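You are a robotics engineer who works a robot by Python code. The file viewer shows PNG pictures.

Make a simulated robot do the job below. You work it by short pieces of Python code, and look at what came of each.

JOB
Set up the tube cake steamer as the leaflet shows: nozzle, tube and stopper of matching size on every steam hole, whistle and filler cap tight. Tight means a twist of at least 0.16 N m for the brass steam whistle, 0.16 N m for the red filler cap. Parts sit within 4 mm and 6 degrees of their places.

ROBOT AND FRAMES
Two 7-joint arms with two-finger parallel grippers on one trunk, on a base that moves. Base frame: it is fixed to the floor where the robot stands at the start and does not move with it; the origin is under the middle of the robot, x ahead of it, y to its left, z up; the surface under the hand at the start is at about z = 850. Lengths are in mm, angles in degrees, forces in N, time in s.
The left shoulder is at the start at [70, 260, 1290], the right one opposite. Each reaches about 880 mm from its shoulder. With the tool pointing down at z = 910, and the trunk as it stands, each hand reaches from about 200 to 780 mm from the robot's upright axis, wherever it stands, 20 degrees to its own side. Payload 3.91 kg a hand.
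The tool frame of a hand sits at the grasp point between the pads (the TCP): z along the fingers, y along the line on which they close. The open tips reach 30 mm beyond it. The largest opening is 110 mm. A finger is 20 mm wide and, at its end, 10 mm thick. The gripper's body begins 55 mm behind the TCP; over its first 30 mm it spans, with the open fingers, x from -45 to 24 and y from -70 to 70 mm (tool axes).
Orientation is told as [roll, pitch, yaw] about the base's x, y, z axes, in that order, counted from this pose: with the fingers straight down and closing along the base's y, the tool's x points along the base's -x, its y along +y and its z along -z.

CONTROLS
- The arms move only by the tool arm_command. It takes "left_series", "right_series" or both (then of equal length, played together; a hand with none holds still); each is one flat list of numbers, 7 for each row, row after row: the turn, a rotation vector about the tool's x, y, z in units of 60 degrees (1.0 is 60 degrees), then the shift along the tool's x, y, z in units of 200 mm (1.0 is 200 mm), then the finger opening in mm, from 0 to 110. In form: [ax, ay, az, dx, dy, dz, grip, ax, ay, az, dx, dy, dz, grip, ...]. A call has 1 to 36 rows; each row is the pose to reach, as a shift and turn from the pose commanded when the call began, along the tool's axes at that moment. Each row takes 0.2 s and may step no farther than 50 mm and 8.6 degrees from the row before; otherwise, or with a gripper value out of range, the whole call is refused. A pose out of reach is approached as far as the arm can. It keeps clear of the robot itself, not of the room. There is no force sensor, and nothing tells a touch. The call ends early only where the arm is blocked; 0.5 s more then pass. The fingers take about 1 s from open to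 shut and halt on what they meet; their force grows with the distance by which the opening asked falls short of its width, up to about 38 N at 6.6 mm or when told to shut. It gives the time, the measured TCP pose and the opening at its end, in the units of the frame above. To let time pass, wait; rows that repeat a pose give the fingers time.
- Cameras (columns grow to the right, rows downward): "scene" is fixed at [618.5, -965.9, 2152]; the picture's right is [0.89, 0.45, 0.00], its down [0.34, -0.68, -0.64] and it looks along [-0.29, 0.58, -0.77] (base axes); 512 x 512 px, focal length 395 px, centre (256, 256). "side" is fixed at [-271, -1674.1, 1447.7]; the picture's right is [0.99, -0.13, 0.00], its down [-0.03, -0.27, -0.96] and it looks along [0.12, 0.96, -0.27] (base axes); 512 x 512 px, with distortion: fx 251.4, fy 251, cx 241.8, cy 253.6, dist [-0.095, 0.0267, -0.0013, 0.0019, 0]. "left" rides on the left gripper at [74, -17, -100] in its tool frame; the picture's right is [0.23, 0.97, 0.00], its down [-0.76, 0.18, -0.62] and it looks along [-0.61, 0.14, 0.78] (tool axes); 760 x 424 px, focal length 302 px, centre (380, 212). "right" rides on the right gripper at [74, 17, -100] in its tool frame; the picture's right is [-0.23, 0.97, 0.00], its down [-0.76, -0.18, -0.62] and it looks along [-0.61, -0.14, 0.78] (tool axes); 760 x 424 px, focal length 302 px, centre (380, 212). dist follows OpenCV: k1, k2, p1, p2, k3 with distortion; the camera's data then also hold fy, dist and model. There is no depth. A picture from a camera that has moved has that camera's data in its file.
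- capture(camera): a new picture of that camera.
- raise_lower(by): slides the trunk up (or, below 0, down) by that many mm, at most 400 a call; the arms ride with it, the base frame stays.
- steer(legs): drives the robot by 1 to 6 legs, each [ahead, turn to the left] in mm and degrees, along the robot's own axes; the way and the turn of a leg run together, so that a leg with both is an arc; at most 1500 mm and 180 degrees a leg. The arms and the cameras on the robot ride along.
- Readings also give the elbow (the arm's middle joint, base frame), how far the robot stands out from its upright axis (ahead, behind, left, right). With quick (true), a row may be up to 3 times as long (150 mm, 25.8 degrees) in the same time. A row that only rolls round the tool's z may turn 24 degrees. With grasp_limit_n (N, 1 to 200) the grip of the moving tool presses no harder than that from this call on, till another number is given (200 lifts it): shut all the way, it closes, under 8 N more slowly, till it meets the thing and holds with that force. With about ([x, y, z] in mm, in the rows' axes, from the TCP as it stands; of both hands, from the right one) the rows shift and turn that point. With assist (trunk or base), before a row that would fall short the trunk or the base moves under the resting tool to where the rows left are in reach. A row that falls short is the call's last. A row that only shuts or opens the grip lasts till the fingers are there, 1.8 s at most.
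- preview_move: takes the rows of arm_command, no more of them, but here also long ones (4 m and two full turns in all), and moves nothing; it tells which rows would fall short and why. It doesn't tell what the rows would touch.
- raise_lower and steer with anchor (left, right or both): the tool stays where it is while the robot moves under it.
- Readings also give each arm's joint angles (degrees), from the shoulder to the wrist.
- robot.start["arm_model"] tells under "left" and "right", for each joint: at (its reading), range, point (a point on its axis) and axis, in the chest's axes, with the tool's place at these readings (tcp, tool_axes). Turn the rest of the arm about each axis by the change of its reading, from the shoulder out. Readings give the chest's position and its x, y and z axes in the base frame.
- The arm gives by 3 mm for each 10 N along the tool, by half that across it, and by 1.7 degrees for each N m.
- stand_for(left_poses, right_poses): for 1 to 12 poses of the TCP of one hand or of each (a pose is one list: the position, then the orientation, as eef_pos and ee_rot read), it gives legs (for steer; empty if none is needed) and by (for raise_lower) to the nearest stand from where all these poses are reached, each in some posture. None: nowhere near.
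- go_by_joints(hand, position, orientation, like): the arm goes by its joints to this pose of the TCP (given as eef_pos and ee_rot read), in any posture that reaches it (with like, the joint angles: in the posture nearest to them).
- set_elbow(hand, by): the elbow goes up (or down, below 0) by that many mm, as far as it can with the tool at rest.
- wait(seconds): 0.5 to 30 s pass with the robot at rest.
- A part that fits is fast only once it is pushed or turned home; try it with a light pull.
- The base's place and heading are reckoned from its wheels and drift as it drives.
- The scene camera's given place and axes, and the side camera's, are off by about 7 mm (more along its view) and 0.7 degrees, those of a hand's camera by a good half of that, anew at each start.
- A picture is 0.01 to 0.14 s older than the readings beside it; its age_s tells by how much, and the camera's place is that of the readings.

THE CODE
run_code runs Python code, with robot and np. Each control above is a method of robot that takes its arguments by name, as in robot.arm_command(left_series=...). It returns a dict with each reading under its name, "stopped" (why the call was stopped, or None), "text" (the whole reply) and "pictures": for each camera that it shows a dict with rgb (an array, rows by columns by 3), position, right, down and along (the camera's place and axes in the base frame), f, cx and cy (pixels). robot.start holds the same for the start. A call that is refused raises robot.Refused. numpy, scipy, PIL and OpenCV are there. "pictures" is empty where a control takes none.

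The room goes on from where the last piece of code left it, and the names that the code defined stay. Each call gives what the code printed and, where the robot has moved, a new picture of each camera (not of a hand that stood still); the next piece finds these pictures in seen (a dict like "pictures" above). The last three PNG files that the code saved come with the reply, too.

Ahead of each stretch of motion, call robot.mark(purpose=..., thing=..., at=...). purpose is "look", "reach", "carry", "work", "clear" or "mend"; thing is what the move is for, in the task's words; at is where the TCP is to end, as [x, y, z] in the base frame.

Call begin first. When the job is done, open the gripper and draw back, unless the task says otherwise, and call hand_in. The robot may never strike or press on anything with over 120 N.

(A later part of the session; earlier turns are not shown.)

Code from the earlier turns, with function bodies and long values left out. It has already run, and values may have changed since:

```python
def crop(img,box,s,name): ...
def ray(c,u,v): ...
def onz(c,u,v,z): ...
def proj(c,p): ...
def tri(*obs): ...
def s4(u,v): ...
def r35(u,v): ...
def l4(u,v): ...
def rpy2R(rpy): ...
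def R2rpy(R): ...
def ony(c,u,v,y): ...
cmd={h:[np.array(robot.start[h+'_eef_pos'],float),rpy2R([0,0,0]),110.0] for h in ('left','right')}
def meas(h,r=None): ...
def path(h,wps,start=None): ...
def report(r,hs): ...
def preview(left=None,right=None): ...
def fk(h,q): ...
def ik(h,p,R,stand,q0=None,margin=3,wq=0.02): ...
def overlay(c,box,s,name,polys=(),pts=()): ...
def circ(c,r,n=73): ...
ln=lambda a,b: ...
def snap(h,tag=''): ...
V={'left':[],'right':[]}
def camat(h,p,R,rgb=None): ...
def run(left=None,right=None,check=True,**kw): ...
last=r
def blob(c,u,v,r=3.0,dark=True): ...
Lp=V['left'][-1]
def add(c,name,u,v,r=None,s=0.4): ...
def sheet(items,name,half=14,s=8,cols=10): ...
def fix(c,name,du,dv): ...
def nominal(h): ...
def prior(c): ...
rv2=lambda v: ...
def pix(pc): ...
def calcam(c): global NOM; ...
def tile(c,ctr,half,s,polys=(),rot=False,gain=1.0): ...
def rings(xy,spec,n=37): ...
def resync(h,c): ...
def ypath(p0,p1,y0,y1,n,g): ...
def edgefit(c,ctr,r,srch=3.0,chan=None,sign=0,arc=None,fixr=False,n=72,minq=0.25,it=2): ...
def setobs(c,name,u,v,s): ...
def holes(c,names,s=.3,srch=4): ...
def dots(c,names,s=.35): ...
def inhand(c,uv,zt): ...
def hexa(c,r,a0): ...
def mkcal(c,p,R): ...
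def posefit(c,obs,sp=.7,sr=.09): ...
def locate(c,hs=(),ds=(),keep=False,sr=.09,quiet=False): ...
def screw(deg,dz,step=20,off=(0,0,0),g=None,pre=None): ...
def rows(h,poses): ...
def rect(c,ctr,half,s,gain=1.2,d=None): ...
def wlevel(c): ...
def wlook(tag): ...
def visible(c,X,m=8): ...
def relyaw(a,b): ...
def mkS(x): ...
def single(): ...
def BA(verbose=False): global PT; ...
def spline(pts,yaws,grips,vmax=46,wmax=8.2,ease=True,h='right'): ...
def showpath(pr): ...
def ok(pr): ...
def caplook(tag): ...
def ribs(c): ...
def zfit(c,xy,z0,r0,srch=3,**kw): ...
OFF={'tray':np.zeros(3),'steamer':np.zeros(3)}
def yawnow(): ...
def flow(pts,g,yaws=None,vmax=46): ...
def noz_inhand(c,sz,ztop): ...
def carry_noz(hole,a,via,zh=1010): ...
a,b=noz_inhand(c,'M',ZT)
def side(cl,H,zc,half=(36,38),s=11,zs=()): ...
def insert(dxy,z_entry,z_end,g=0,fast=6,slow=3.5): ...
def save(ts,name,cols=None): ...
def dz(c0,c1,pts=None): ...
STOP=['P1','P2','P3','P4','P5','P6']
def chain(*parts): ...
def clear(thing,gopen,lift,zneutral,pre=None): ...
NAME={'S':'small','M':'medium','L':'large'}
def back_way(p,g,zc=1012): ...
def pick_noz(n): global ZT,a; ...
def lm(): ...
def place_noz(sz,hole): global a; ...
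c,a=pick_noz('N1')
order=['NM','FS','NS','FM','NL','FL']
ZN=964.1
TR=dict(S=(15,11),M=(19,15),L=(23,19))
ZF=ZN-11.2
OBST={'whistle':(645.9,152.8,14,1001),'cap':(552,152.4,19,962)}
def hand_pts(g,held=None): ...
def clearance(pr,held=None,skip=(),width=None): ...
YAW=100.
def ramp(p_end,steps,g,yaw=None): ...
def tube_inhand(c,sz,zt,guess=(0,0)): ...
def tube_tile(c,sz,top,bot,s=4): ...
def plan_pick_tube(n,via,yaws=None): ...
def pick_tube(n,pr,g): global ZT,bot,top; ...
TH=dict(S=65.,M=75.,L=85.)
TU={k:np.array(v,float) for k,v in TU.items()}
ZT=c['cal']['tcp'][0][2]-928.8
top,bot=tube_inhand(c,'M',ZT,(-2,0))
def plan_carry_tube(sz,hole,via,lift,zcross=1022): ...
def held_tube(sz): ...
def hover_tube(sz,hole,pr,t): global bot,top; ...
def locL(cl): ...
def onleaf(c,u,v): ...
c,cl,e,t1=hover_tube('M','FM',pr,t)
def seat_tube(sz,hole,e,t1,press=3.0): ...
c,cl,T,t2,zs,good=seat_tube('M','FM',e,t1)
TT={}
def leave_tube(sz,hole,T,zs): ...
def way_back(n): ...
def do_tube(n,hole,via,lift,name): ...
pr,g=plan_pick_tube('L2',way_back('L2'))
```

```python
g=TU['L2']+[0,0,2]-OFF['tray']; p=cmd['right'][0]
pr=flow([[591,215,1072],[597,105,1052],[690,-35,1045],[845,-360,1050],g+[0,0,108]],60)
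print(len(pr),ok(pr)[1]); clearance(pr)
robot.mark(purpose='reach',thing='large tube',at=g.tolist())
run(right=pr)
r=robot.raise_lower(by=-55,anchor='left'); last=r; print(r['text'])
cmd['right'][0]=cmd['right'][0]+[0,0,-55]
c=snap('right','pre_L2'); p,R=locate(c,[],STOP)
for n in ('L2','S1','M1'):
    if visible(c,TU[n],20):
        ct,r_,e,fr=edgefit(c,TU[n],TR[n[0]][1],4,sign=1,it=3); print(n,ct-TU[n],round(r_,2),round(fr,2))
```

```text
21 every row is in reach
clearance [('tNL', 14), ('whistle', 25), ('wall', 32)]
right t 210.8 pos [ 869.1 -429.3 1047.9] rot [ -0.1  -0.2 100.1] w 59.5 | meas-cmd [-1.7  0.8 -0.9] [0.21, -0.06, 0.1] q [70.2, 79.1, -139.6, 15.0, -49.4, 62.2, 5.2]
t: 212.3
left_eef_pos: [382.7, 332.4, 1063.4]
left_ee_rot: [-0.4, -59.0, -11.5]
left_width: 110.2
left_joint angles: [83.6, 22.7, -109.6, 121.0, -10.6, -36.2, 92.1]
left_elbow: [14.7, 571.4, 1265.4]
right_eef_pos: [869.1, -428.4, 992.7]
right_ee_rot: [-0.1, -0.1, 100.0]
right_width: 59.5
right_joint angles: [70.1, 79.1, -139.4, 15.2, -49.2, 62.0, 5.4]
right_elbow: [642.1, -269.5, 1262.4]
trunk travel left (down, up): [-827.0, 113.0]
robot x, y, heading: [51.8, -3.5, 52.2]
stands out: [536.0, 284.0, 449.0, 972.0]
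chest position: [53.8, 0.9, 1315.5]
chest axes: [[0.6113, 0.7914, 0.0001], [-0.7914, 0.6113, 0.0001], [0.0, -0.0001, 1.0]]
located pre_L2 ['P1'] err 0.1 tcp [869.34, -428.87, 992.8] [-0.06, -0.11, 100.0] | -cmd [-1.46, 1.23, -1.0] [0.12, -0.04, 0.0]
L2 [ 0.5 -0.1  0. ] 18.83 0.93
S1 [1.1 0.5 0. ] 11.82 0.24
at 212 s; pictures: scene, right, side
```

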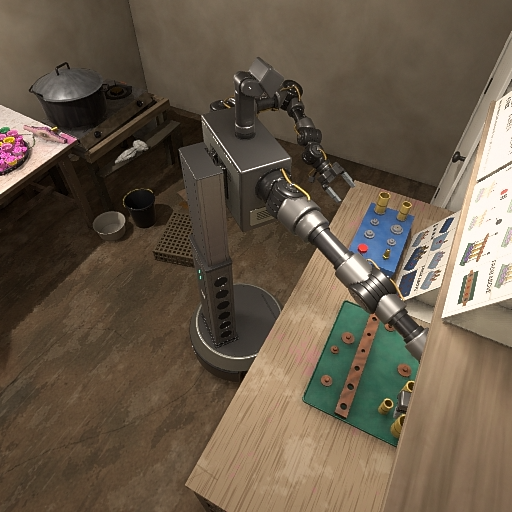

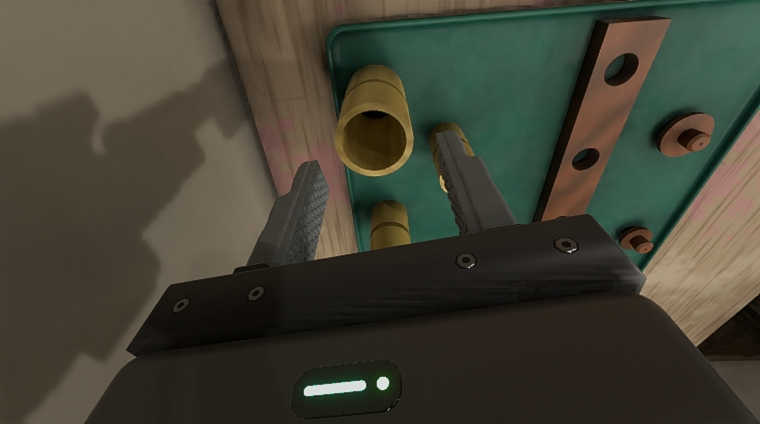

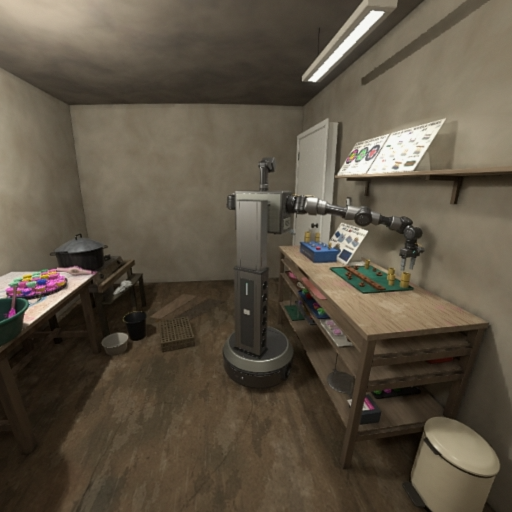

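```python
TU['L2']=TU['L2']+[0.4,-0.1,0]
g=TU['L2']+[0,0,2]-np.array([-1.0,1.0,-0.8])
pr=ramp(g,[36,19,7,2,0],60)+ramp(g,[0],0); print(ok(pr)[1])
c=pick_tube('L2',pr,g)
save([tube_tile(c,'L',top,bot,4)],'a.png')
pr,t=plan_carry_tube('L','FL',[[830,-350,1035],[745,-200,1018]],1030,zcross=1016); print(len(pr),ok(pr)[1]); clearance(pr,held_tube('L'),width=46)
```

```text
every row is in reach
clearance [('S1', 28), ('wall', 30), ('M1', 90)]
right t 214.9 pos [ 872.6 -429.7  940.6] rot [  0.   -0.2 100.1] w 45.3 | meas-cmd [-0.6  0.9 -1. ] [0.2, 0.03, 0.1] q [53.1, 79.0, -131.3, 19.5, -25.9, 61.4, 26.6]
located grip_L2 ['P2'] err 0.1 tcp [872.87, -429.53, 939.99] [0.01, -0.18, 100.13] | -cmd [-0.33, 1.07, -1.61] [0.18, 0.04, 0.13]
in hand: top [-0.64, -0.12, 1.19] r 19.0 0.1 0.75 bottom [-0.17, 0.04, 86.19] 0.04 1.0
26 right hand would fall short: row 6, 7, 8, 9, 10, 11, 12, 13, 14, 15, 16, 17, 18, 19, 20, 21, 22, 23, 24, 25, 26 (row 6: joint 4, 5 at its end (1 is at the shoulder); short by 34.0 mm and 0.0 degrees; another posture of the arm reaches the last pose; with assist the robot looks for a place from which the rows are in reach)
clearance [('nFL', 6), ('nFS', 16), ('whistle', 17)]
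at 215 s; pictures: scene, right, side, a.png
```

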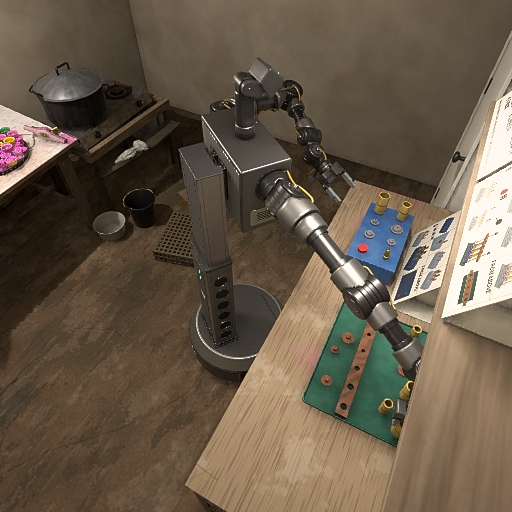

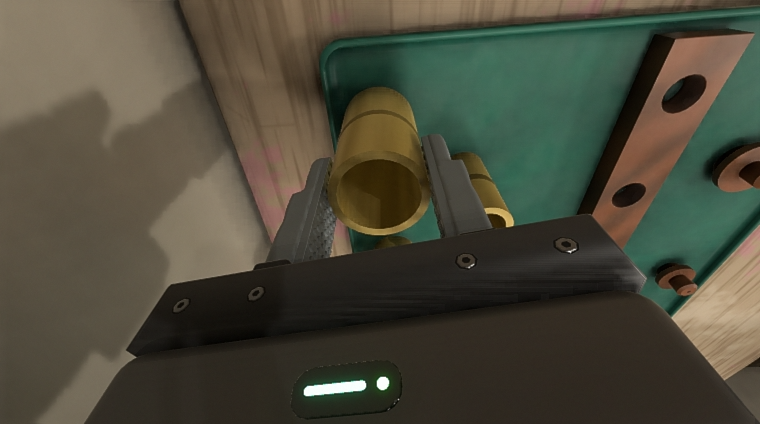

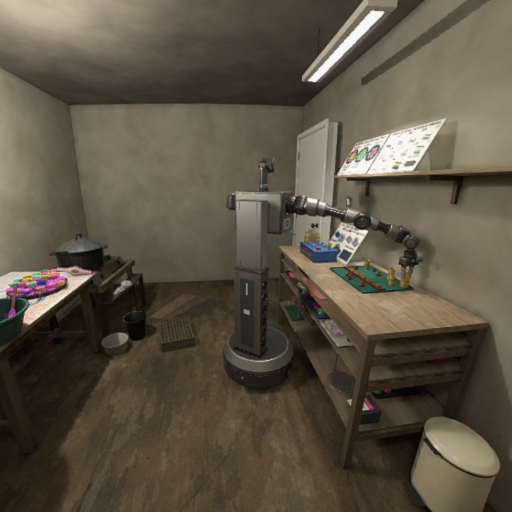

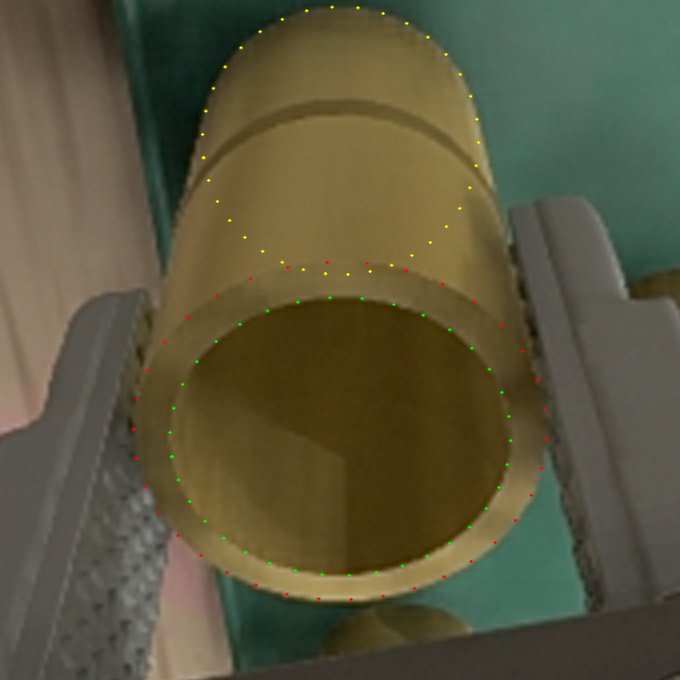

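```python
robot.mark(purpose='carry',thing='large tube',at=[PT['N_FL'][0],PT['N_FL'][1],ZF+85+ZT])
r=robot.raise_lower(by=55,anchor='left'); last=r; cmd['right'][0]=cmd['right'][0]+[0,0,55]; report(r,['right'])
def plan_carry_tube(sz,hole,via,lift,zcross=1022,start=(5,18)):
    p=cmd['right'][0]; N=PT['N_'+hole]; Lz=TH[sz]+ZT; zc=981+Lz
    t=np.array([N[0],N[1],ZN+7+Lz])-rpy2R([0,0,YAW])@np.array([bot[0],(bot[1]+top[1])/2,0])-OFF['steamer']
    v=[[p[0],p[1],lift]]+via+[[665,-45,zcross],[600,75,zc-4],[591,150,zc]]
    if N[0]>600: v+=[[591,min(N[1]-45,205),zc]]
    if N[1]>300: v+=[[N[0],N[1]-40,zc]]
    return chain(ramp(p,start,0),lambda:flow(v+[t+[0,0,6]],0),ramp(t,[2,0],0)),t
OFF['steamer']=np.array([0.3,-0.1,0.5])
pr,t=plan_carry_tube('L','FL',[[830,-350,1040],[745,-200,1035]],1030,zcross=1035,start=(6,)); print(len(pr),ok(pr)[1])
c,cl,e,t1=hover_tube('L','FL',pr,t)
save([tube_tile(c,'L',t1,bot,4),side(cl,PT['N_FL'],992,(36,54),6.3)],'a.png')
```

```text
right t 216.3 pos [ 872.4 -429.5  994.4] rot [  0.   -0.2 100.1] w 45.3 | meas-cmd [-0.8  1.1 -2.2] [0.2, 0.03, 0.1] q [52.3, 78.6, -129.8, 18.6, -27.8, 61.6, 24.8]
23 every row is in reach
clearance [('nFL', 6), ('nFS', 16), ('whistle', 17)]
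right t 222.2 pos [ 644.3  325.6 1058.1] rot [  0.3  -0.1 100.3] w 45.3 | meas-cmd [-1.7  0.9  1.3] [0.05, 0.31, 0.3] q [95.3, 24.1, -115.2, 71.1, -69.5, 12.1, 90.4]
located hoverT_FL ['N_NS'] err 0.3 tcp [645.52, 325.64, 1057.61] [0.22, -0.12, 100.2] | -cmd [-0.53, 0.96, 0.82] [0.08, 0.24, 0.2]
in hand: top [-0.55, -0.12, 1.19] r 18.9 0.13 0.79 bottom [-0.65, -0.78, 86.19] 0.32 0.67
moved in hand [ 0.1  0.  -0. ] [-0.5 -0.8 -0. ]
bottom - nozzle [-1.3  1.2]
at 222 s; pictures: scene, right, side, a.png
```

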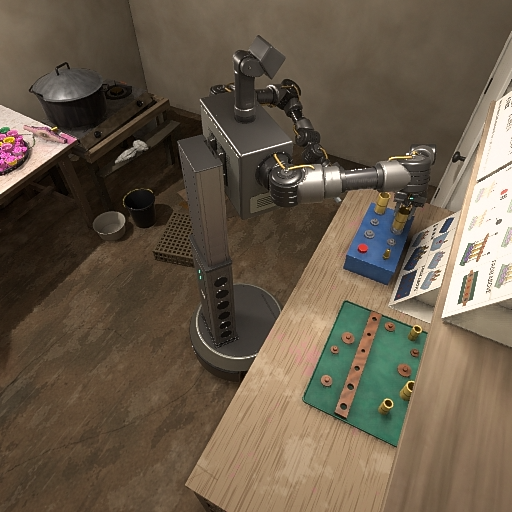

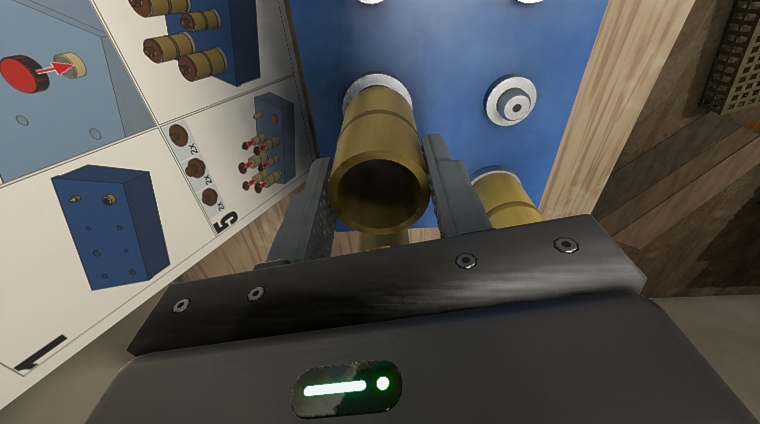

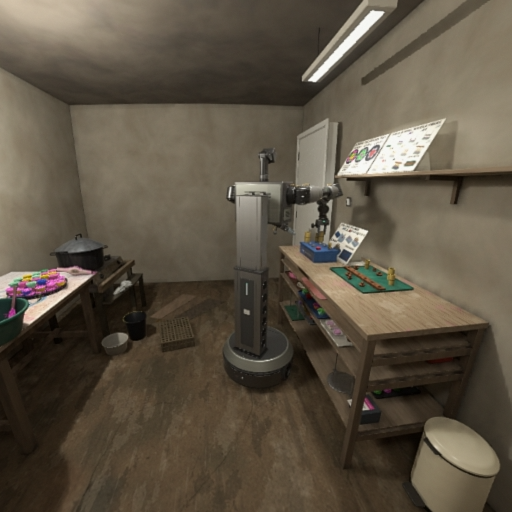

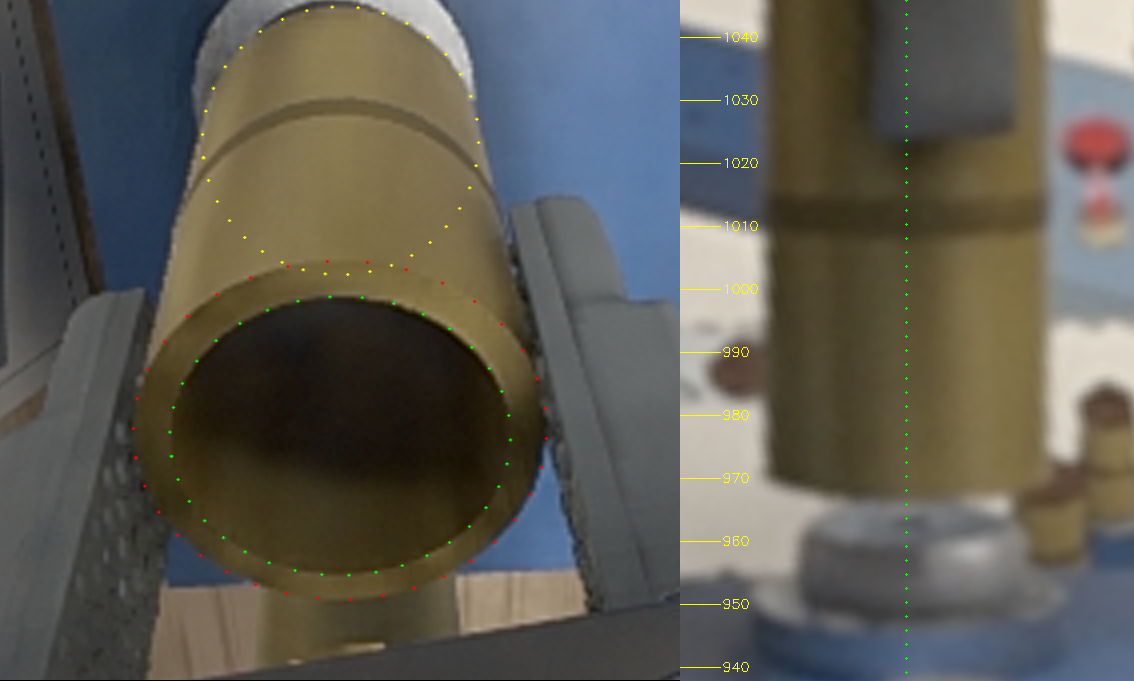

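```python
c,cl,T,t2,zs,good=seat_tube('L','FL',e*2,t1); assert good
ts=[side(cl,PT['N_FL'],992,(32,54),4.7),tube_tile(c,'L',t2,bot,3)]
o=c['cal']['tcp'][0]-cmd['right'][0]; OFF['steamer'][:2]=.5*OFF['steamer'][:2]+.5*o[:2]
save(ts+[leave_tube('L','FL',T,zs)],'a.png')
def way_back(n):
    p=cmd['right'][0]; X=TU[n]
    v=[[591,min(p[1]-45,215),p[2]-8],[597,105,1040],[680,-45,1018]]
    if X[1]<-250: v+=[[X[0]-25,X[1]+70,1008]]
    return v
OFF['tray']=np.array([0.6,0.6,-0.5])
do_tube('S2','NS',[],985,'b.png')
```

```text
right t 223.8 pos [ 645.9  322.7 1039.8] rot [ 0.1 -0.2 99.9] w 45.3 | meas-cmd [-0.9 -1.3  4.2] [0.18, 0.13, -0.1] q [93.2, 23.9, -115.4, 69.9, -68.1, 10.9, 89.8]
located inT_FL ['N_NS'] err 0.2 tcp [646.09, 323.47, 1039.09] [0.05, -0.18, 99.93] | -cmd [-0.72, -0.51, 3.5] [0.17, 0.08, -0.07]
in hand: top [-0.55, -0.09, 1.19] r 18.91 0.21 0.72 bottom [1.0, 1.1, 86.19] 0.24 0.82
top [ 646.1  324.  1037.9] want z 1037.9 from nozzle [-0.3 -0.7] moved in hand [-0.  0. -0.]
right t 225.6 pos [ 647.1  324.4 1080.8] rot [ 0.1 -0.2 99.9] w 62.0 | meas-cmd [0.3 0.4 0.2] [0.18, 0.13, -0.1] q [97.3, 24.8, -113.6, 72.3, -72.1, 12.4, 90.4]
located leftT_FL ['N_NS'] err 0.1 tcp [646.74, 324.24, 1080.8] [0.06, -0.15, 99.93] | -cmd [-0.07, 0.26, 0.21] [0.14, 0.09, -0.07]
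tube stands [ 646.4  324.2 1037.7] from hole [ 1.  -0.6] 18.84 0.83
clearance [('leaflet', 5), ('tFL', 10), ('whistle', 18)]
right t 230.9 pos [835.5 -86.8 920.8] rot [  0.2  -0.1 100.1] w 29.6 | meas-cmd [ 0.3 -1.2 -0.5] [0.06, 0.21, 0.1] q [78.4, 67.5, -122.2, 64.6, -48.5, 13.0, 45.6]
located grip_S2 ['P4', 'P5'] err 0.6 tcp [835.9, -85.87, 921.16] [0.21, -0.06, 100.13] | -cmd [0.7, -0.27, -0.14] [0.03, 0.22, 0.13]
in hand: top [-1.24, -0.21, 2.36] r 10.92 0.11 0.62 bottom [-0.85, -0.02, 67.36] 0.08 1.0
clearance [('leaflet', 4), ('nNS', 6), ('nNM', 16)]
right t 235.2 pos [ 551.8  323.9 1037.5] rot [  0.2  -0.1 100.1] w 29.6 | meas-cmd [-0.4  0.3 -0.5] [0.06, 0.21, 0.1] q [92.4, 22.2, -111.6, 86.9, -69.2, 3.4, 107.2]
located hoverT_NS [] err 0 tcp [551.2, 323.99, 1037.34] [0.21, -0.11, 100.12] | -cmd [-0.96, 0.41, -0.63] [0.07, 0.23, 0.12]
in hand: top [-1.28, -0.14, 2.36] r 10.96 0.1 0.89 bottom [-1.06, -0.9, 67.36] 0.35 0.75
moved in hand [-0.   0.1 -0. ] [-0.2 -0.9 -0. ]
bottom - nozzle [-1.1  0.8]
right t 236.8 pos [ 550.8  324.  1020.1] rot [  0.1  -0.1 100.1] w 29.6 | meas-cmd [-1.7  0.7  3.3] [0.08, 0.12, 0.1] q [90.4, 21.7, -112.1, 85.2, -68.0, 2.2, 106.1]
located inT_NS [] err 0 tcp [551.1, 323.61, 1019.77] [0.08, -0.08, 100.11] | -cmd [-1.4, 0.27, 3.01] [0.06, 0.1, 0.11]
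in hand: top [-1.27, -0.14, 2.36] r 10.96 0.1 0.86 bottom [-1.0, -1.54, 67.36] 0.24 0.7
top [ 551.   324.9 1017.4] want z 1017.9 from nozzle [-0.9  0.8] moved in hand [ 0. -0. -0.]
right t 238.6 pos [ 550.8  324.5 1064.8] rot [  0.1  -0.1 100.1] w 46.0 | meas-cmd [-1.7  1.2  3. ] [0.08, 0.12, 0.1] q [96.3, 22.3, -112.4, 89.1, -69.9, 6.2, 109.0]
located leftT_NS [] err 0 tcp [551.52, 323.97, 1063.98] [0.05, -0.11, 100.09] | -cmd [-0.97, 0.64, 2.21] [0.1, 0.07, 0.09]
tube stands [ 551.9  324.4 1017.7] from hole [ 0.4 -0.1] 10.88 1.0
at 239 s; pictures: scene, right, side, a.png, b.png
```

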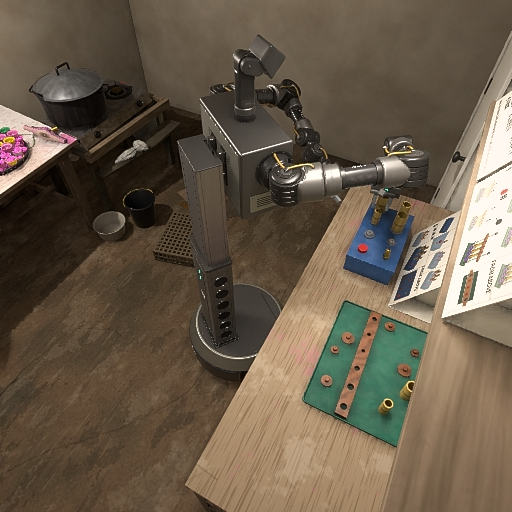

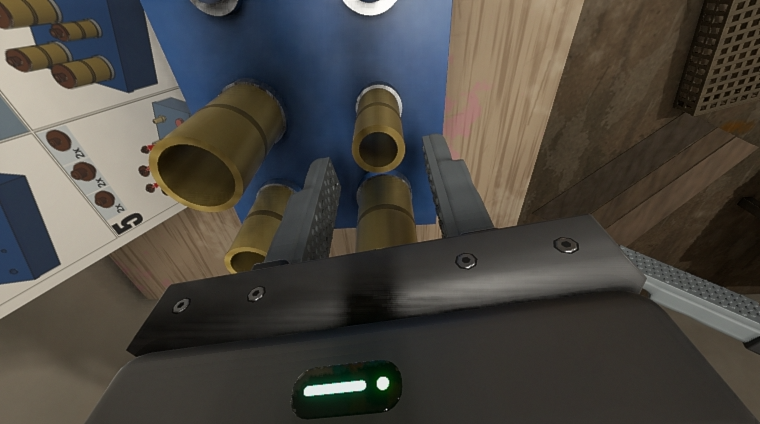

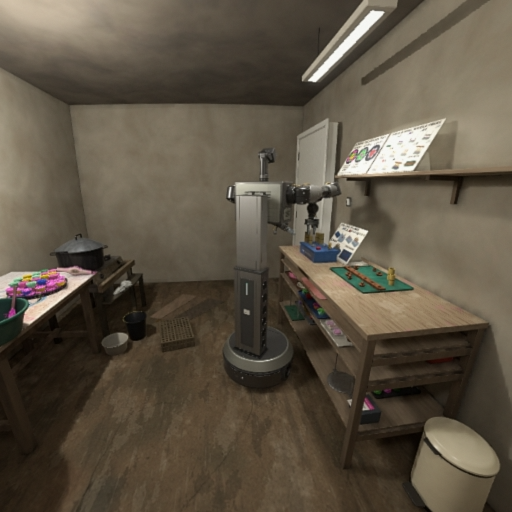

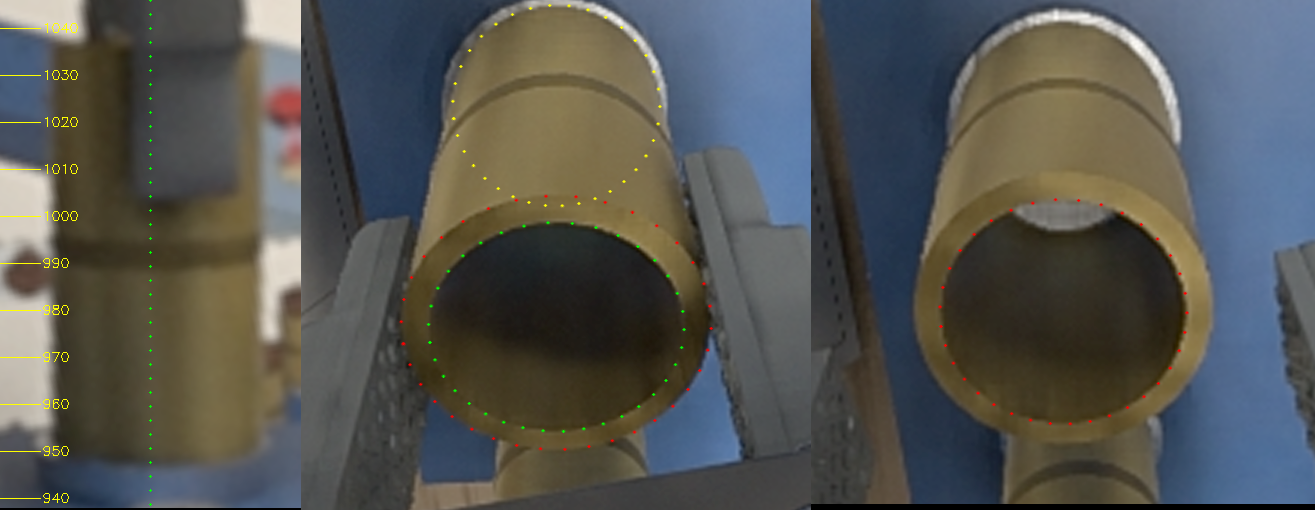

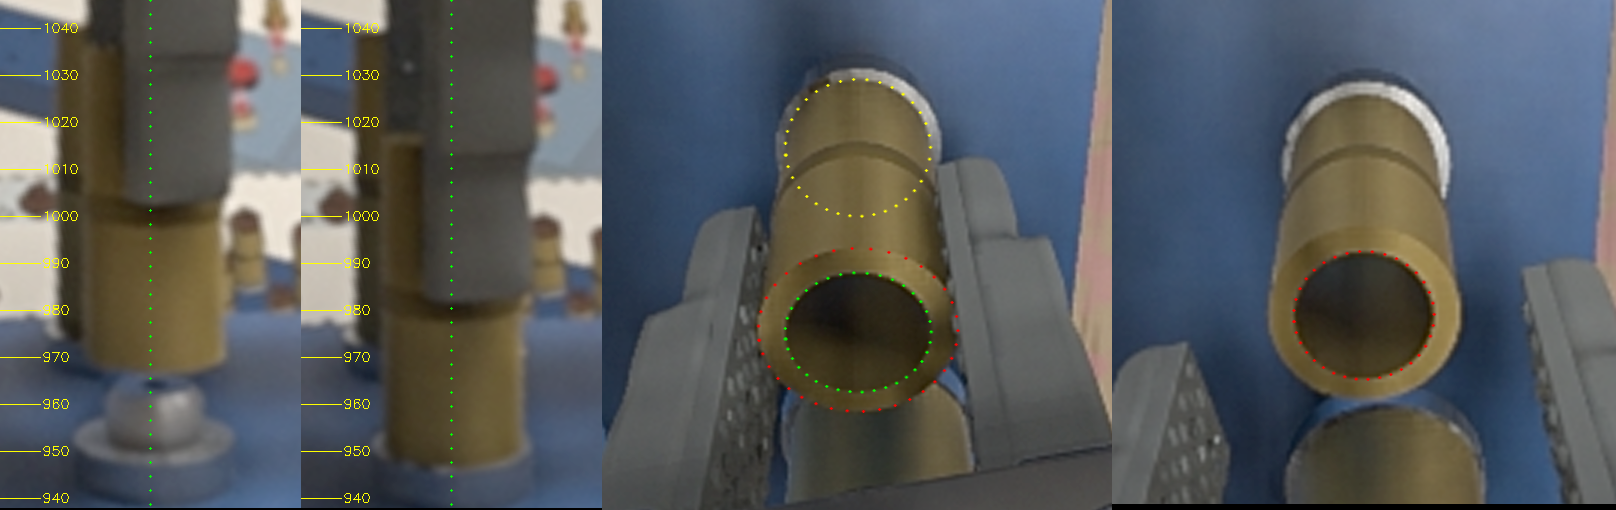

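```python
OFF['steamer']=np.array([-0.7,0.1,0.4])
print(locL(snap('left','chk')))
do_tube('S1','FS',[[745,-240,1010]],985,'a.png')
do_tube('M1','NM',[[770,-190,1012]],980,'b.png')
```

```text
(array([-0.4, -0.3, -0.2, -0. , -0.1,  0. ]), np.int64(3))
clearance [('whistle', 14), ('tNS', 14), ('tFL', 31)]
right t 244.7 pos [ 812.6 -388.9  919.8] rot [  0.1  -0.1 100.2] w 29.0 | meas-cmd [ 0.   0.9 -1.5] [0.08, 0.12, 0.2] q [65.3, 85.8, -138.9, 52.1, -20.0, 34.5, 33.9]
located grip_S1 ['P1', 'P2'] err 0.3 tcp [812.28, -389.08, 920.12] [0.07, -0.12, 100.15] | -cmd [-0.32, 0.72, -1.18] [0.1, 0.08, 0.15]
in hand: top [-0.17, -0.14, 1.32] r 10.91 0.11 0.76 bottom [0.0, 0.02, 66.32] 0.08 1.0
clearance [('nFS', 7), ('cap', 20), ('whistle', 21)]
right t 249.6 pos [ 645.5  245.2 1037.3] rot [  0.1  -0.1 100.2] w 29.0 | meas-cmd [-0.5  1.1  0.3] [0.08, 0.12, 0.2] q [92.8, 37.3, -111.3, 88.8, -70.4, 2.7, 93.8]
located hoverT_FS ['N_NM'] err 0.3 tcp [645.44, 245.02, 1036.5] [0.1, -0.11, 100.16] | -cmd [-0.54, 0.96, -0.53] [0.09, 0.12, 0.16]
in hand: top [-0.32, -0.07, 1.32] r 10.88 0.11 0.54 bottom [-0.23, -0.2, 66.32] 0.37 0.6
moved in hand [-0.2  0.1  0. ] [-0.2 -0.2 -0. ]
bottom - nozzle [-0.1  0.9]
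right t 251.1 pos [ 645.   244.  1019.9] rot [  0.   -0.3 100.1] w 29.0 | meas-cmd [-1.   0.2  4.1] [0.3, 0.05, 0.1] q [90.6, 37.0, -111.5, 87.5, -68.7, 1.2, 93.0]
located inT_FS ['N_NM'] err 0.2 tcp [645.11, 244.43, 1019.02] [-0.08, -0.26, 100.15] | -cmd [-0.89, 0.65, 3.2] [0.28, -0.03, 0.15]
in hand: top [-0.3, -0.08, 1.32] r 10.91 0.11 0.56 bottom [-1.39, -0.22, 66.33] 0.32 0.78
top [ 645.1  244.7 1017.7] want z 1017.9 from nozzle [-0.2  0.6] moved in hand [ 0. -0.  0.]
right t 253.0 pos [ 644.1  244.6 1061.5] rot [  0.   -0.3 100.1] w 46.1 | meas-cmd [-1.9  0.8  0.7] [0.3, 0.05, 0.1] q [94.5, 37.7, -111.3, 90.1, -71.2, 3.4, 94.6]
located leftT_FS ['N_NM'] err 0.3 tcp [644.93, 244.56, 1060.41] [-0.03, -0.25, 100.1] | -cmd [-1.06, 0.78, -0.41] [0.25, 0.02, 0.1]
tube stands [ 645.5  244.2 1017.7] from hole [-0.1 -0.5] 10.82 1.0
clearance [('tFS', 8), ('whistle', 13), ('wall', 38)]
right t 258.7 pos [ 864.4 -308.   929. ] rot [ 0.2 -0.3 99.9] w 36.6 | meas-cmd [-0.6 -0.7 -2.3] [0.26, 0.25, -0.1] q [60.6, 75.9, -121.9, 40.3, -36.8, 36.0, 27.2]
located grip_M1 ['P3'] err 0.5 tcp [864.58, -307.16, 929.72] [0.15, -0.35, 99.96] | -cmd [-0.42, 0.14, -1.58] [0.32, 0.2, -0.04]
in hand: top [0.61, -0.11, 0.92] r 14.81 0.21 0.57 bottom [0.68, -0.07, 75.92] 0.07 1.0
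clearance [('nNM', 7), ('cap', 18), ('whistle', 23)]
right t 263.2 pos [ 551.7  246.8 1046.5] rot [ 0.1 -0.2 99.9] w 36.6 | meas-cmd [-1.1  1.  -0.1] [0.18, 0.13, -0.1] q [85.0, 34.5, -98.5, 102.8, -79.5, -6.6, 110.3]
located hoverT_NM [] err 0 tcp [551.4, 246.85, 1046.95] [0.09, -0.27, 99.97] | -cmd [-1.39, 1.06, 0.33] [0.25, 0.13, -0.03]
in hand: top [0.37, 0.1, 0.92] r 14.81 0.3 0.71 bottom [0.74, -1.11, 75.92] 0.47 0.62
moved in hand [-0.2  0.2  0. ] [ 0.1 -1.   0. ]
bottom - nozzle [-0.9  1.3]
right t 264.7 pos [ 552.2  244.9 1030.6] rot [ -0.1  -0.4 100.1] w 36.6 | meas-cmd [-0.9 -0.5  5.2] [0.41, -0.03, 0.1] q [87.3, 33.6, -106.9, 102.0, -72.0, -6.1, 110.1]
located inT_NM [] err 0 tcp [552.44, 244.83, 1029.97] [-0.06, -0.41, 100.09] | -cmd [-0.61, -0.58, 4.55] [0.41, 0.01, 0.09]
in hand: top [0.4, 0.12, 0.92] r 14.82 0.28 0.69 bottom [-0.49, -0.75, 75.93] 0.34 0.72
top [ 552.4  244.4 1029. ] want z 1027.9 from nozzle [ 0.1 -0.8] moved in hand [ 0.  0. -0.]
right t 266.6 pos [ 552.2  244.6 1072. ] rot [  0.   -0.3 100. ] w 53.8 | meas-cmd [-0.9 -0.8  1.6] [0.3, 0.05, 0.0] q [94.3, 33.5, -111.1, 105.7, -70.7, -1.6, 113.5]
located leftT_NM [] err 0 tcp [552.01, 245.03, 1071.54] [-0.01, -0.3, 100.0] | -cmd [-1.05, -0.38, 1.12] [0.3, 0.05, 0.0]
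tube stands [ 552.7  246.2 1027.7] from hole [1.1 1.8] 14.9 0.99
at 267 s; pictures: scene, right, side, a.png, b.png
```

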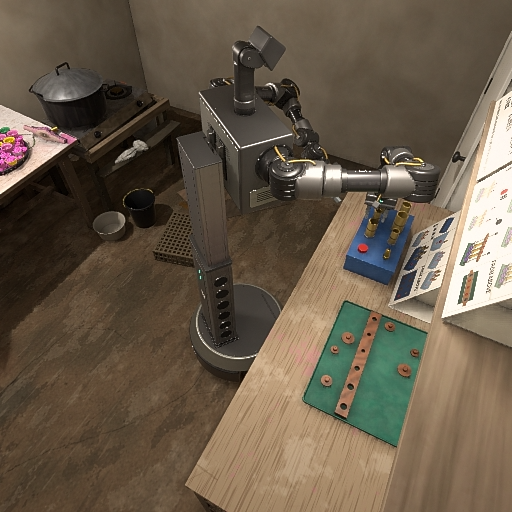

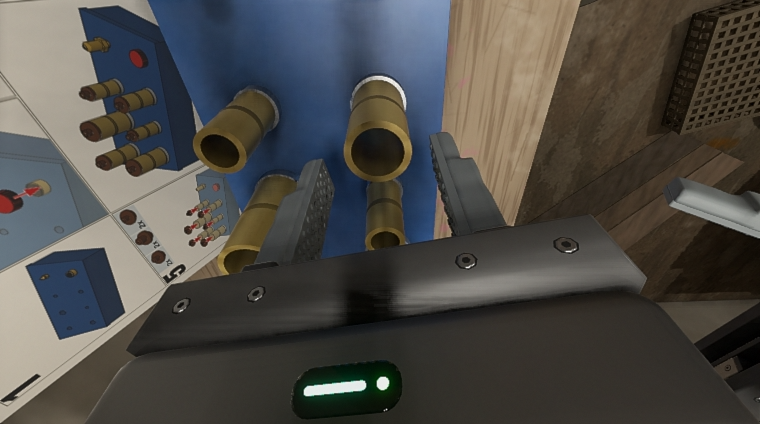

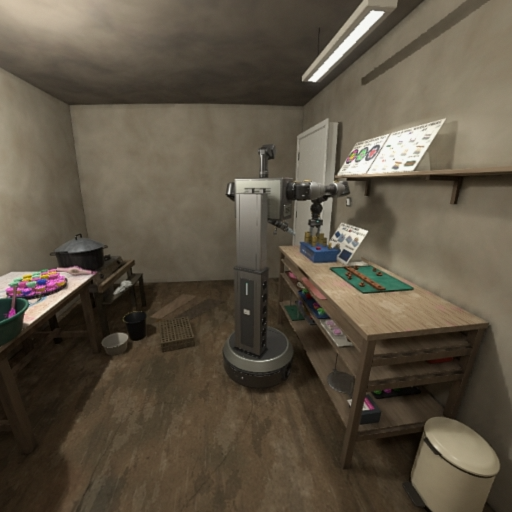

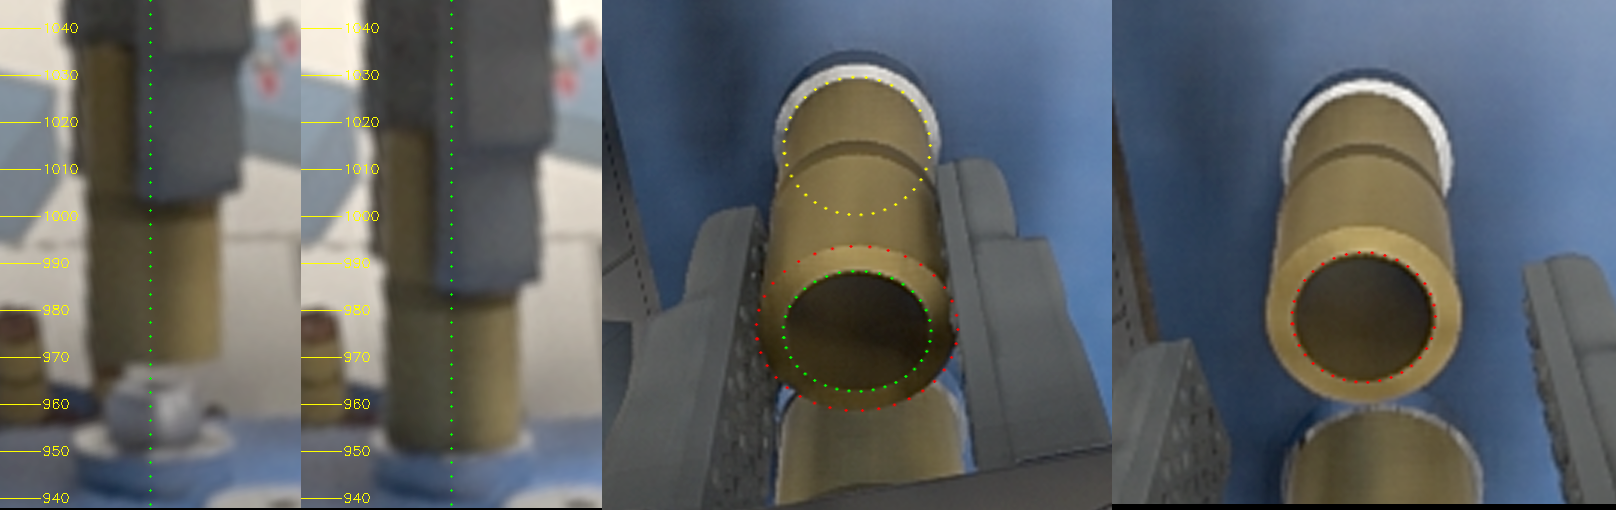

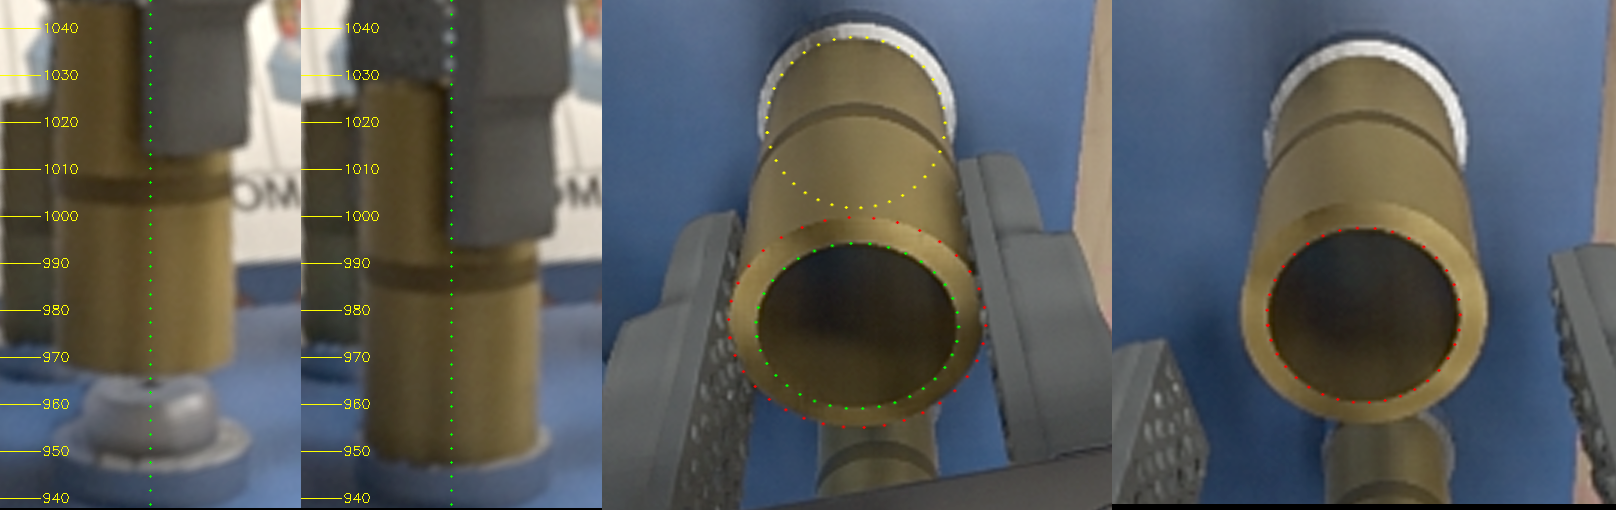

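```python
print(last['chest position'])
RV={c['tag']:c for c in V['right']}
ts=[]
for k,n,rd in [('grip_N6','P4',19),('grip_N5','P4',19),('grip_whistle','P1',19),('grip_whistle','P2',15),('grip_M2','P3',23),('grip_M2','P5',15),('grip_cap','P1',19),('screw11','P4',19)]:
    c=RV[k]; X=PT[n]
    try: print(k,n,'disc',zfit(c,X,867,rd,4,chan=[1,-1,0],sign=-1),'knob top',zfit(c,X,881,6,2.5))
    except Exception as ex: print(k,n,ex)
    d=np.linalg.norm(X-calcam(c)['position']); h=int(36*302/d)
    ts.append(tile(c,X-[0,0,13],h,225/h,rings(X,[(6,881.1),(7,867),(rd,867),(rd,863),(rd-5,853.8)],25),gain=1.5)[:446,:446])
save(ts,'a.png',4)
save([rect(Lp,PT['P4']-[0,0,13],(32,22),10,1.4),rect(Lp,PT['P5']-[0,0,13],(32,22),10,1.4)],'b.png')
```

```text
[53.5, 0.2, 1401.8]
grip_N6 P4 disc (np.float64(19.12), np.float64(866.37), 0.1, 0.65) knob top (np.float64(6.04), np.float64(880.24), 0.11, 1.0)
grip_N5 P4 disc (np.float64(19.08), np.float64(866.4), 0.1, 0.74) knob top (np.float64(6.0), np.float64(880.59), 0.08, 1.0)
grip_whistle P1 disc (np.float64(19.13), np.float64(866.78), 0.11, 0.99) knob top (np.float64(6.02), np.float64(880.98), 0.12, 0.76)
grip_whistle P2 disc (np.float64(15.01), np.float64(866.95), 0.14, 0.81) knob top (np.float64(6.04), np.float64(881.16), 0.11, 0.85)
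grip_M2 P3 disc (np.float64(23.16), np.float64(866.82), 0.09, 0.61) knob top (np.float64(6.0), np.float64(880.87), 0.09, 0.92)
grip_M2 P5 disc (np.float64(15.37), np.float64(865.65), 0.45, 0.5) knob top (np.float64(6.14), np.float64(880.86), 0.25, 0.68)
grip_cap P1 disc (np.float64(19.17), np.float64(866.73), 0.13, 0.82) knob top (np.float64(6.08), np.float64(880.85), 0.1, 1.0)
screw11 P4 disc (np.float64(19.11), np.float64(866.76), 0.14, 0.75) knob top (np.float64(6.08), np.float64(880.96), 0.1, 0.86)
at 267 s; pictures: a.png, b.png
```

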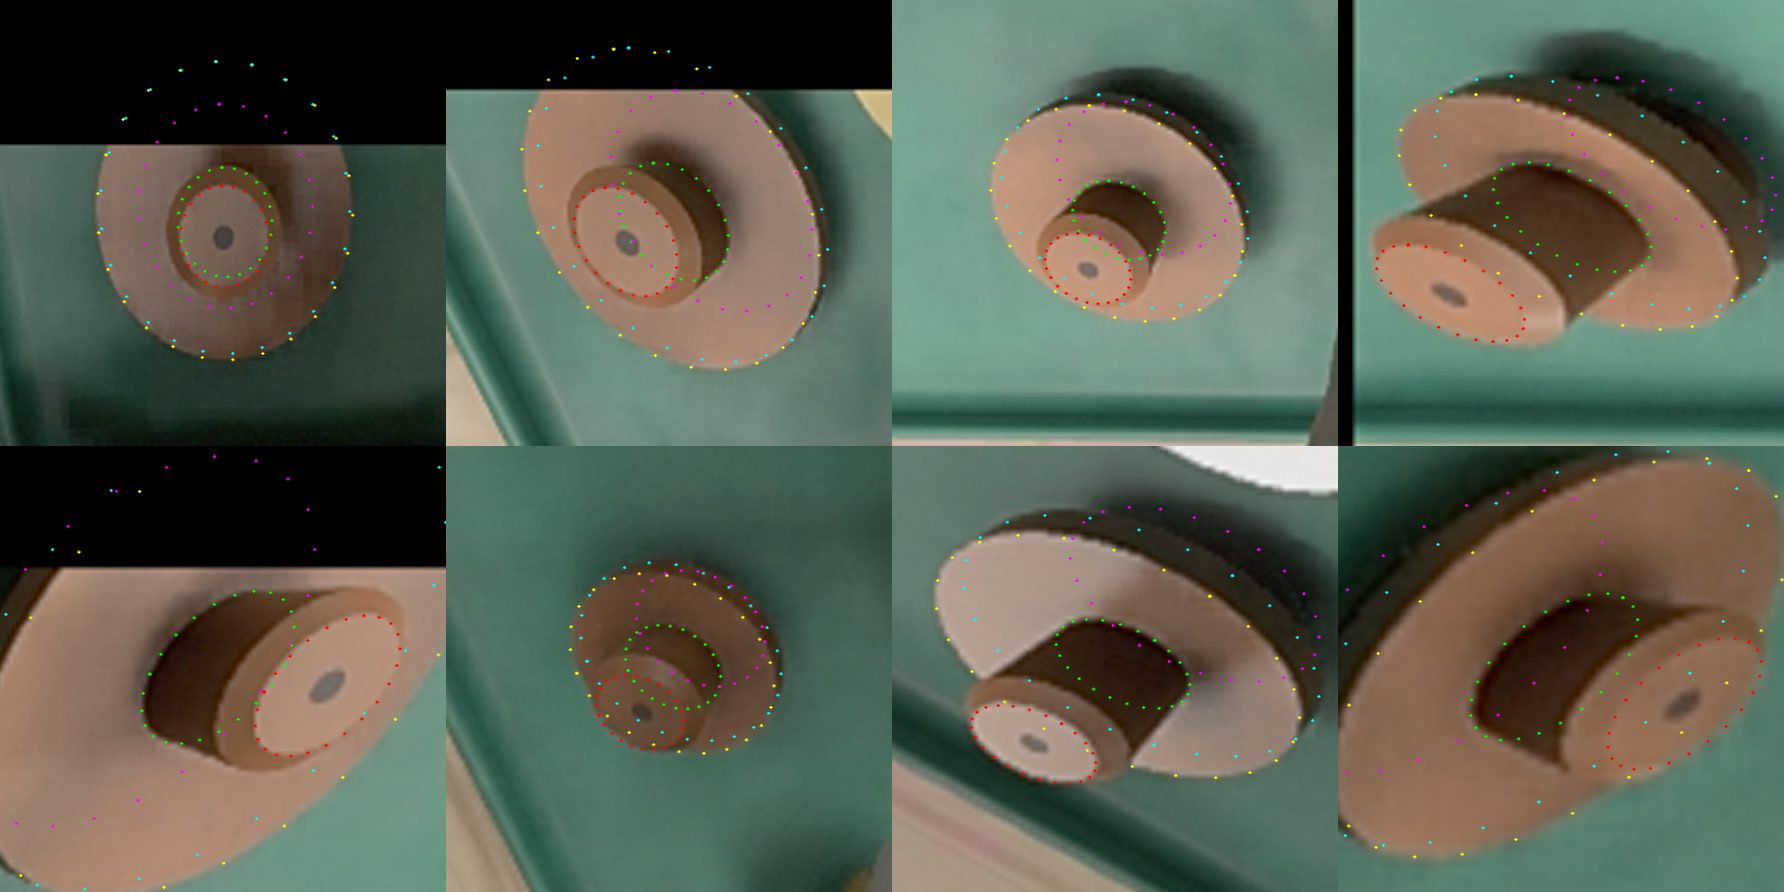

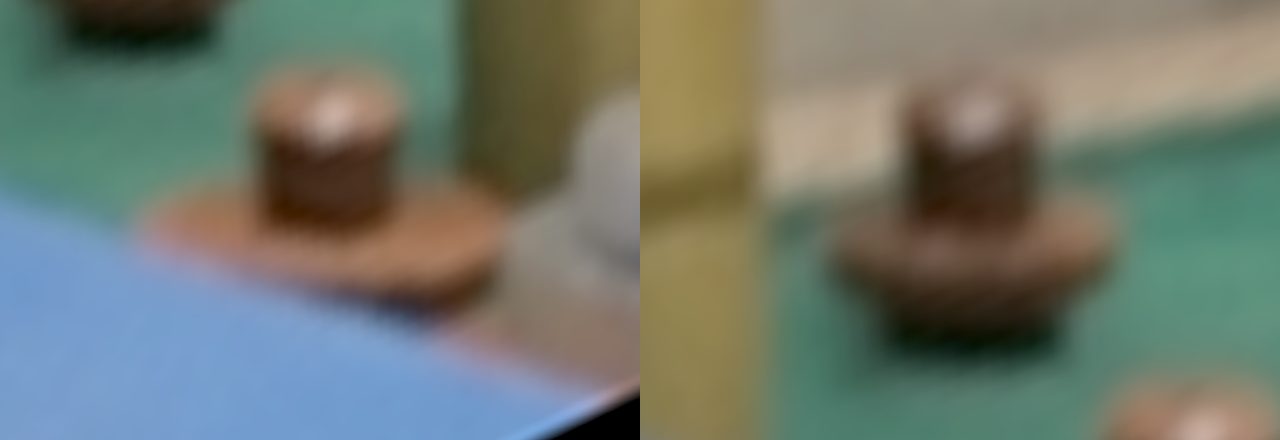

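```python
PSIZE=dict(P1='M',P2='S',P3='L',P4='M',P5='S',P6='L'); OPEN=list(order); KZ=881.0
def stop_inhand(c,sz,zt,guess=(0,0)):
    cc=calcam(c); p,R=cc['tcp']; X=p+R@np.array([guess[0],guess[1],zt])
    k,_,e0,f0=edgefit(c,X,6.03,5,fixr=True,it=3)
    w=blob(c,*proj(cc,k),4.5); T=onz(cc,*w,X[2])
    if np.linalg.norm(T-k)>1: print('dot and knob differ',T-k)
    o=cc['position']; az=np.degrees(np.arctan2(o[1]-T[1],o[0]-T[0]))
    f,_,e,fr=edgefit(c,T-[0,0,14.2],TR[sz][0]+.1,2.2,fixr=True,it=3)
    a,b=R.T@(T-p),R.T@(f-p); print('in hand: dot',np.round(a,2).tolist(),'disc',np.round(b,2).tolist(),round(e,2),round(fr,2)); return a,b
def stop_tile(c,sz,a,b,extra=(),s=4,half=64):
    p,R=calcam(c)['tcp']; T=p+R@a; B=p+R@b
    return tile(c,(379,160),half,s,rings(T,[(6,T[2])],19)+rings(B,[(TR[sz][0],B[2])])+list(extra),gain=1.5)
def pick_stop(n):
    global ZT,a,b
    sz=PSIZE[n]; X=PT[n]; g=np.array([X[0],X[1],899.6])-OFF['tray']; p=cmd['right'][0]
    via=([[p[0],215,max(p[2],1080)]] if p[1]>300 else [])+[[p[0]*.7+185,110,1058],[(p[0]+g[0])/2,-25,1010]]
    if g[1]<-250: via+=[[g[0],g[1]+45,965]]
    pr=chain(lambda:flow(via+[[g[0],g[1],940],g+[0,0,14]],30),ramp(g,[6,1.5,0],30),ramp(g,[0],0))
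    assert clearance(pr[:-1],skip=[n])>4
    robot.mark(purpose='reach',thing=NAME[sz]+' stopper',at=g.tolist())
    run(right=pr,grasp_limit_n=25); STOP.remove(n); OBST.pop(n)
    c=snap('right','grip_'+n); p,R=locate(c,[],STOP); ZT=p[2]-KZ
    a,b=stop_inhand(c,sz,ZT,(R.T@(X-p))[:2]); return c
def rimfit(c,hole):
    X=TT[hole]; o=calcam(c)['position']; az=np.degrees(np.arctan2(o[1]-X[1],o[0]-X[0]))
    return edgefit(c,X,TR[hole[1]][1]-.1,4.5,sign=1,fixr=True,arc=(az-55,az+55),n=40,it=3)
def hover_stop(sz,hole):
    p=cmd['right'][0]; N=TT[hole]; Lz=ZT+27.2; zc=max(1051+Lz if N[1]>300 else 0,N[2]+19+Lz)
    t=N+[0,0,11+Lz]-rpy2R([0,0,YAW])@np.array([b[0],b[1],0])-OFF['steamer']
    v=[[p[0],p[1],945]]+([[p[0],p[1]+50,968]] if p[1]<-250 else [])+[[(p[0]+N[0])/2,-20,1015],[N[0]*.8+125,110,zc-14],[N[0],185 if N[1]<300 else 205,zc]]+([[N[0],N[1]-25,zc]] if N[1]>300 else [])
    pr=chain(ramp(p,[5,18],0),lambda:flow(v+[t+[0,0,5]],0),ramp(t,[1.5,0],0))
    assert clearance(pr,[(TR[sz][0],ZT+18),(TR[sz][1],Lz)],width=16)>4
    robot.mark(purpose='carry',thing=NAME[sz]+' stopper',at=[t[0],t[1],N[2]+18.2+ZT])
    run(right=pr)
    c=snap('right','hoverP_'+hole); cl=snap('left','hoverP_'+hole); p,R=locate(c); locL(cl)
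    a1,b1=stop_inhand(c,sz,ZT,a[:2]); ct,_,e0,fr=rimfit(c,hole); print('rim seen',ct-N,round(e0,2),round(fr,2))
    e=(p+R@(b+[0,0,13])-ct)[:2]; print('plug - tube',e,'moved in hand',a1-a)
    return c,cl,e,a1,b1,ct
OFF['steamer']=np.array([-0.6,0.1,0.6]); OFF['tray']=np.array([0.5,0.3,-0.5])
c=pick_stop('P4'); t0=stop_tile(c,'M',a,b)
assert 13<last['right_width']<17.5
c,cl,e,a1,b1,ct=hover_stop('M','FM')
save([t0,stop_tile(c,'M',a1,b1,rings(ct,[(15,ct[2])])),side(cl,TT['FM'],1045,(32,32),8)],'a.png')
```

```text
clearance [('tNM', 11), ('leaflet', 25), ('tFS', 45)]
right t 271.0 pos [749.8 -84.2 899.8] rot [ -0.1  -0.2 100.1] w 14.1 | meas-cmd [-0.9  0.9 -0.3] [0.21, -0.06, 0.1] q [75.3, 71.8, -124.7, 84.5, -41.0, -0.3, 56.3]
located grip_P4 ['P5'] err 0.1 tcp [751.11, -84.54, 900.07] [-0.02, -0.16, 100.12] | -cmd [0.46, 0.53, -0.03] [0.16, 0.01, 0.12]
in hand: dot [-0.28, -0.04, 19.07] disc [-0.06, -0.08, 33.27] 0.44 0.46
clearance [('tFM', 10), ('tFL', 12), ('leaflet', 22)]
right t 275.1 pos [ 646.5  405.4 1086.5] rot [ -0.1  -0.2 100.1] w 14.1 | meas-cmd [-0.4  1.2  2.1] [0.21, -0.06, 0.1] q [93.1, 6.6, -121.4, 39.4, -71.4, 25.6, 78.5]
located hoverP_FM [] err 0 tcp [646.38, 404.84, 1085.75] [-0.06, -0.14, 100.1] | -cmd [-0.53, 0.64, 1.39] [0.15, -0.03, 0.1]
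in hand: dot [-0.24, -0.07, 19.07] disc [-0.2, 0.03, 33.27] 0.23 0.56
rim seen [-0.6  0.5  0. ] 0.12 1.0
plug - tube [0.7 0.1] moved in hand [ 0. -0. -0.]
at 275 s; pictures: scene, right, side, a.png
```

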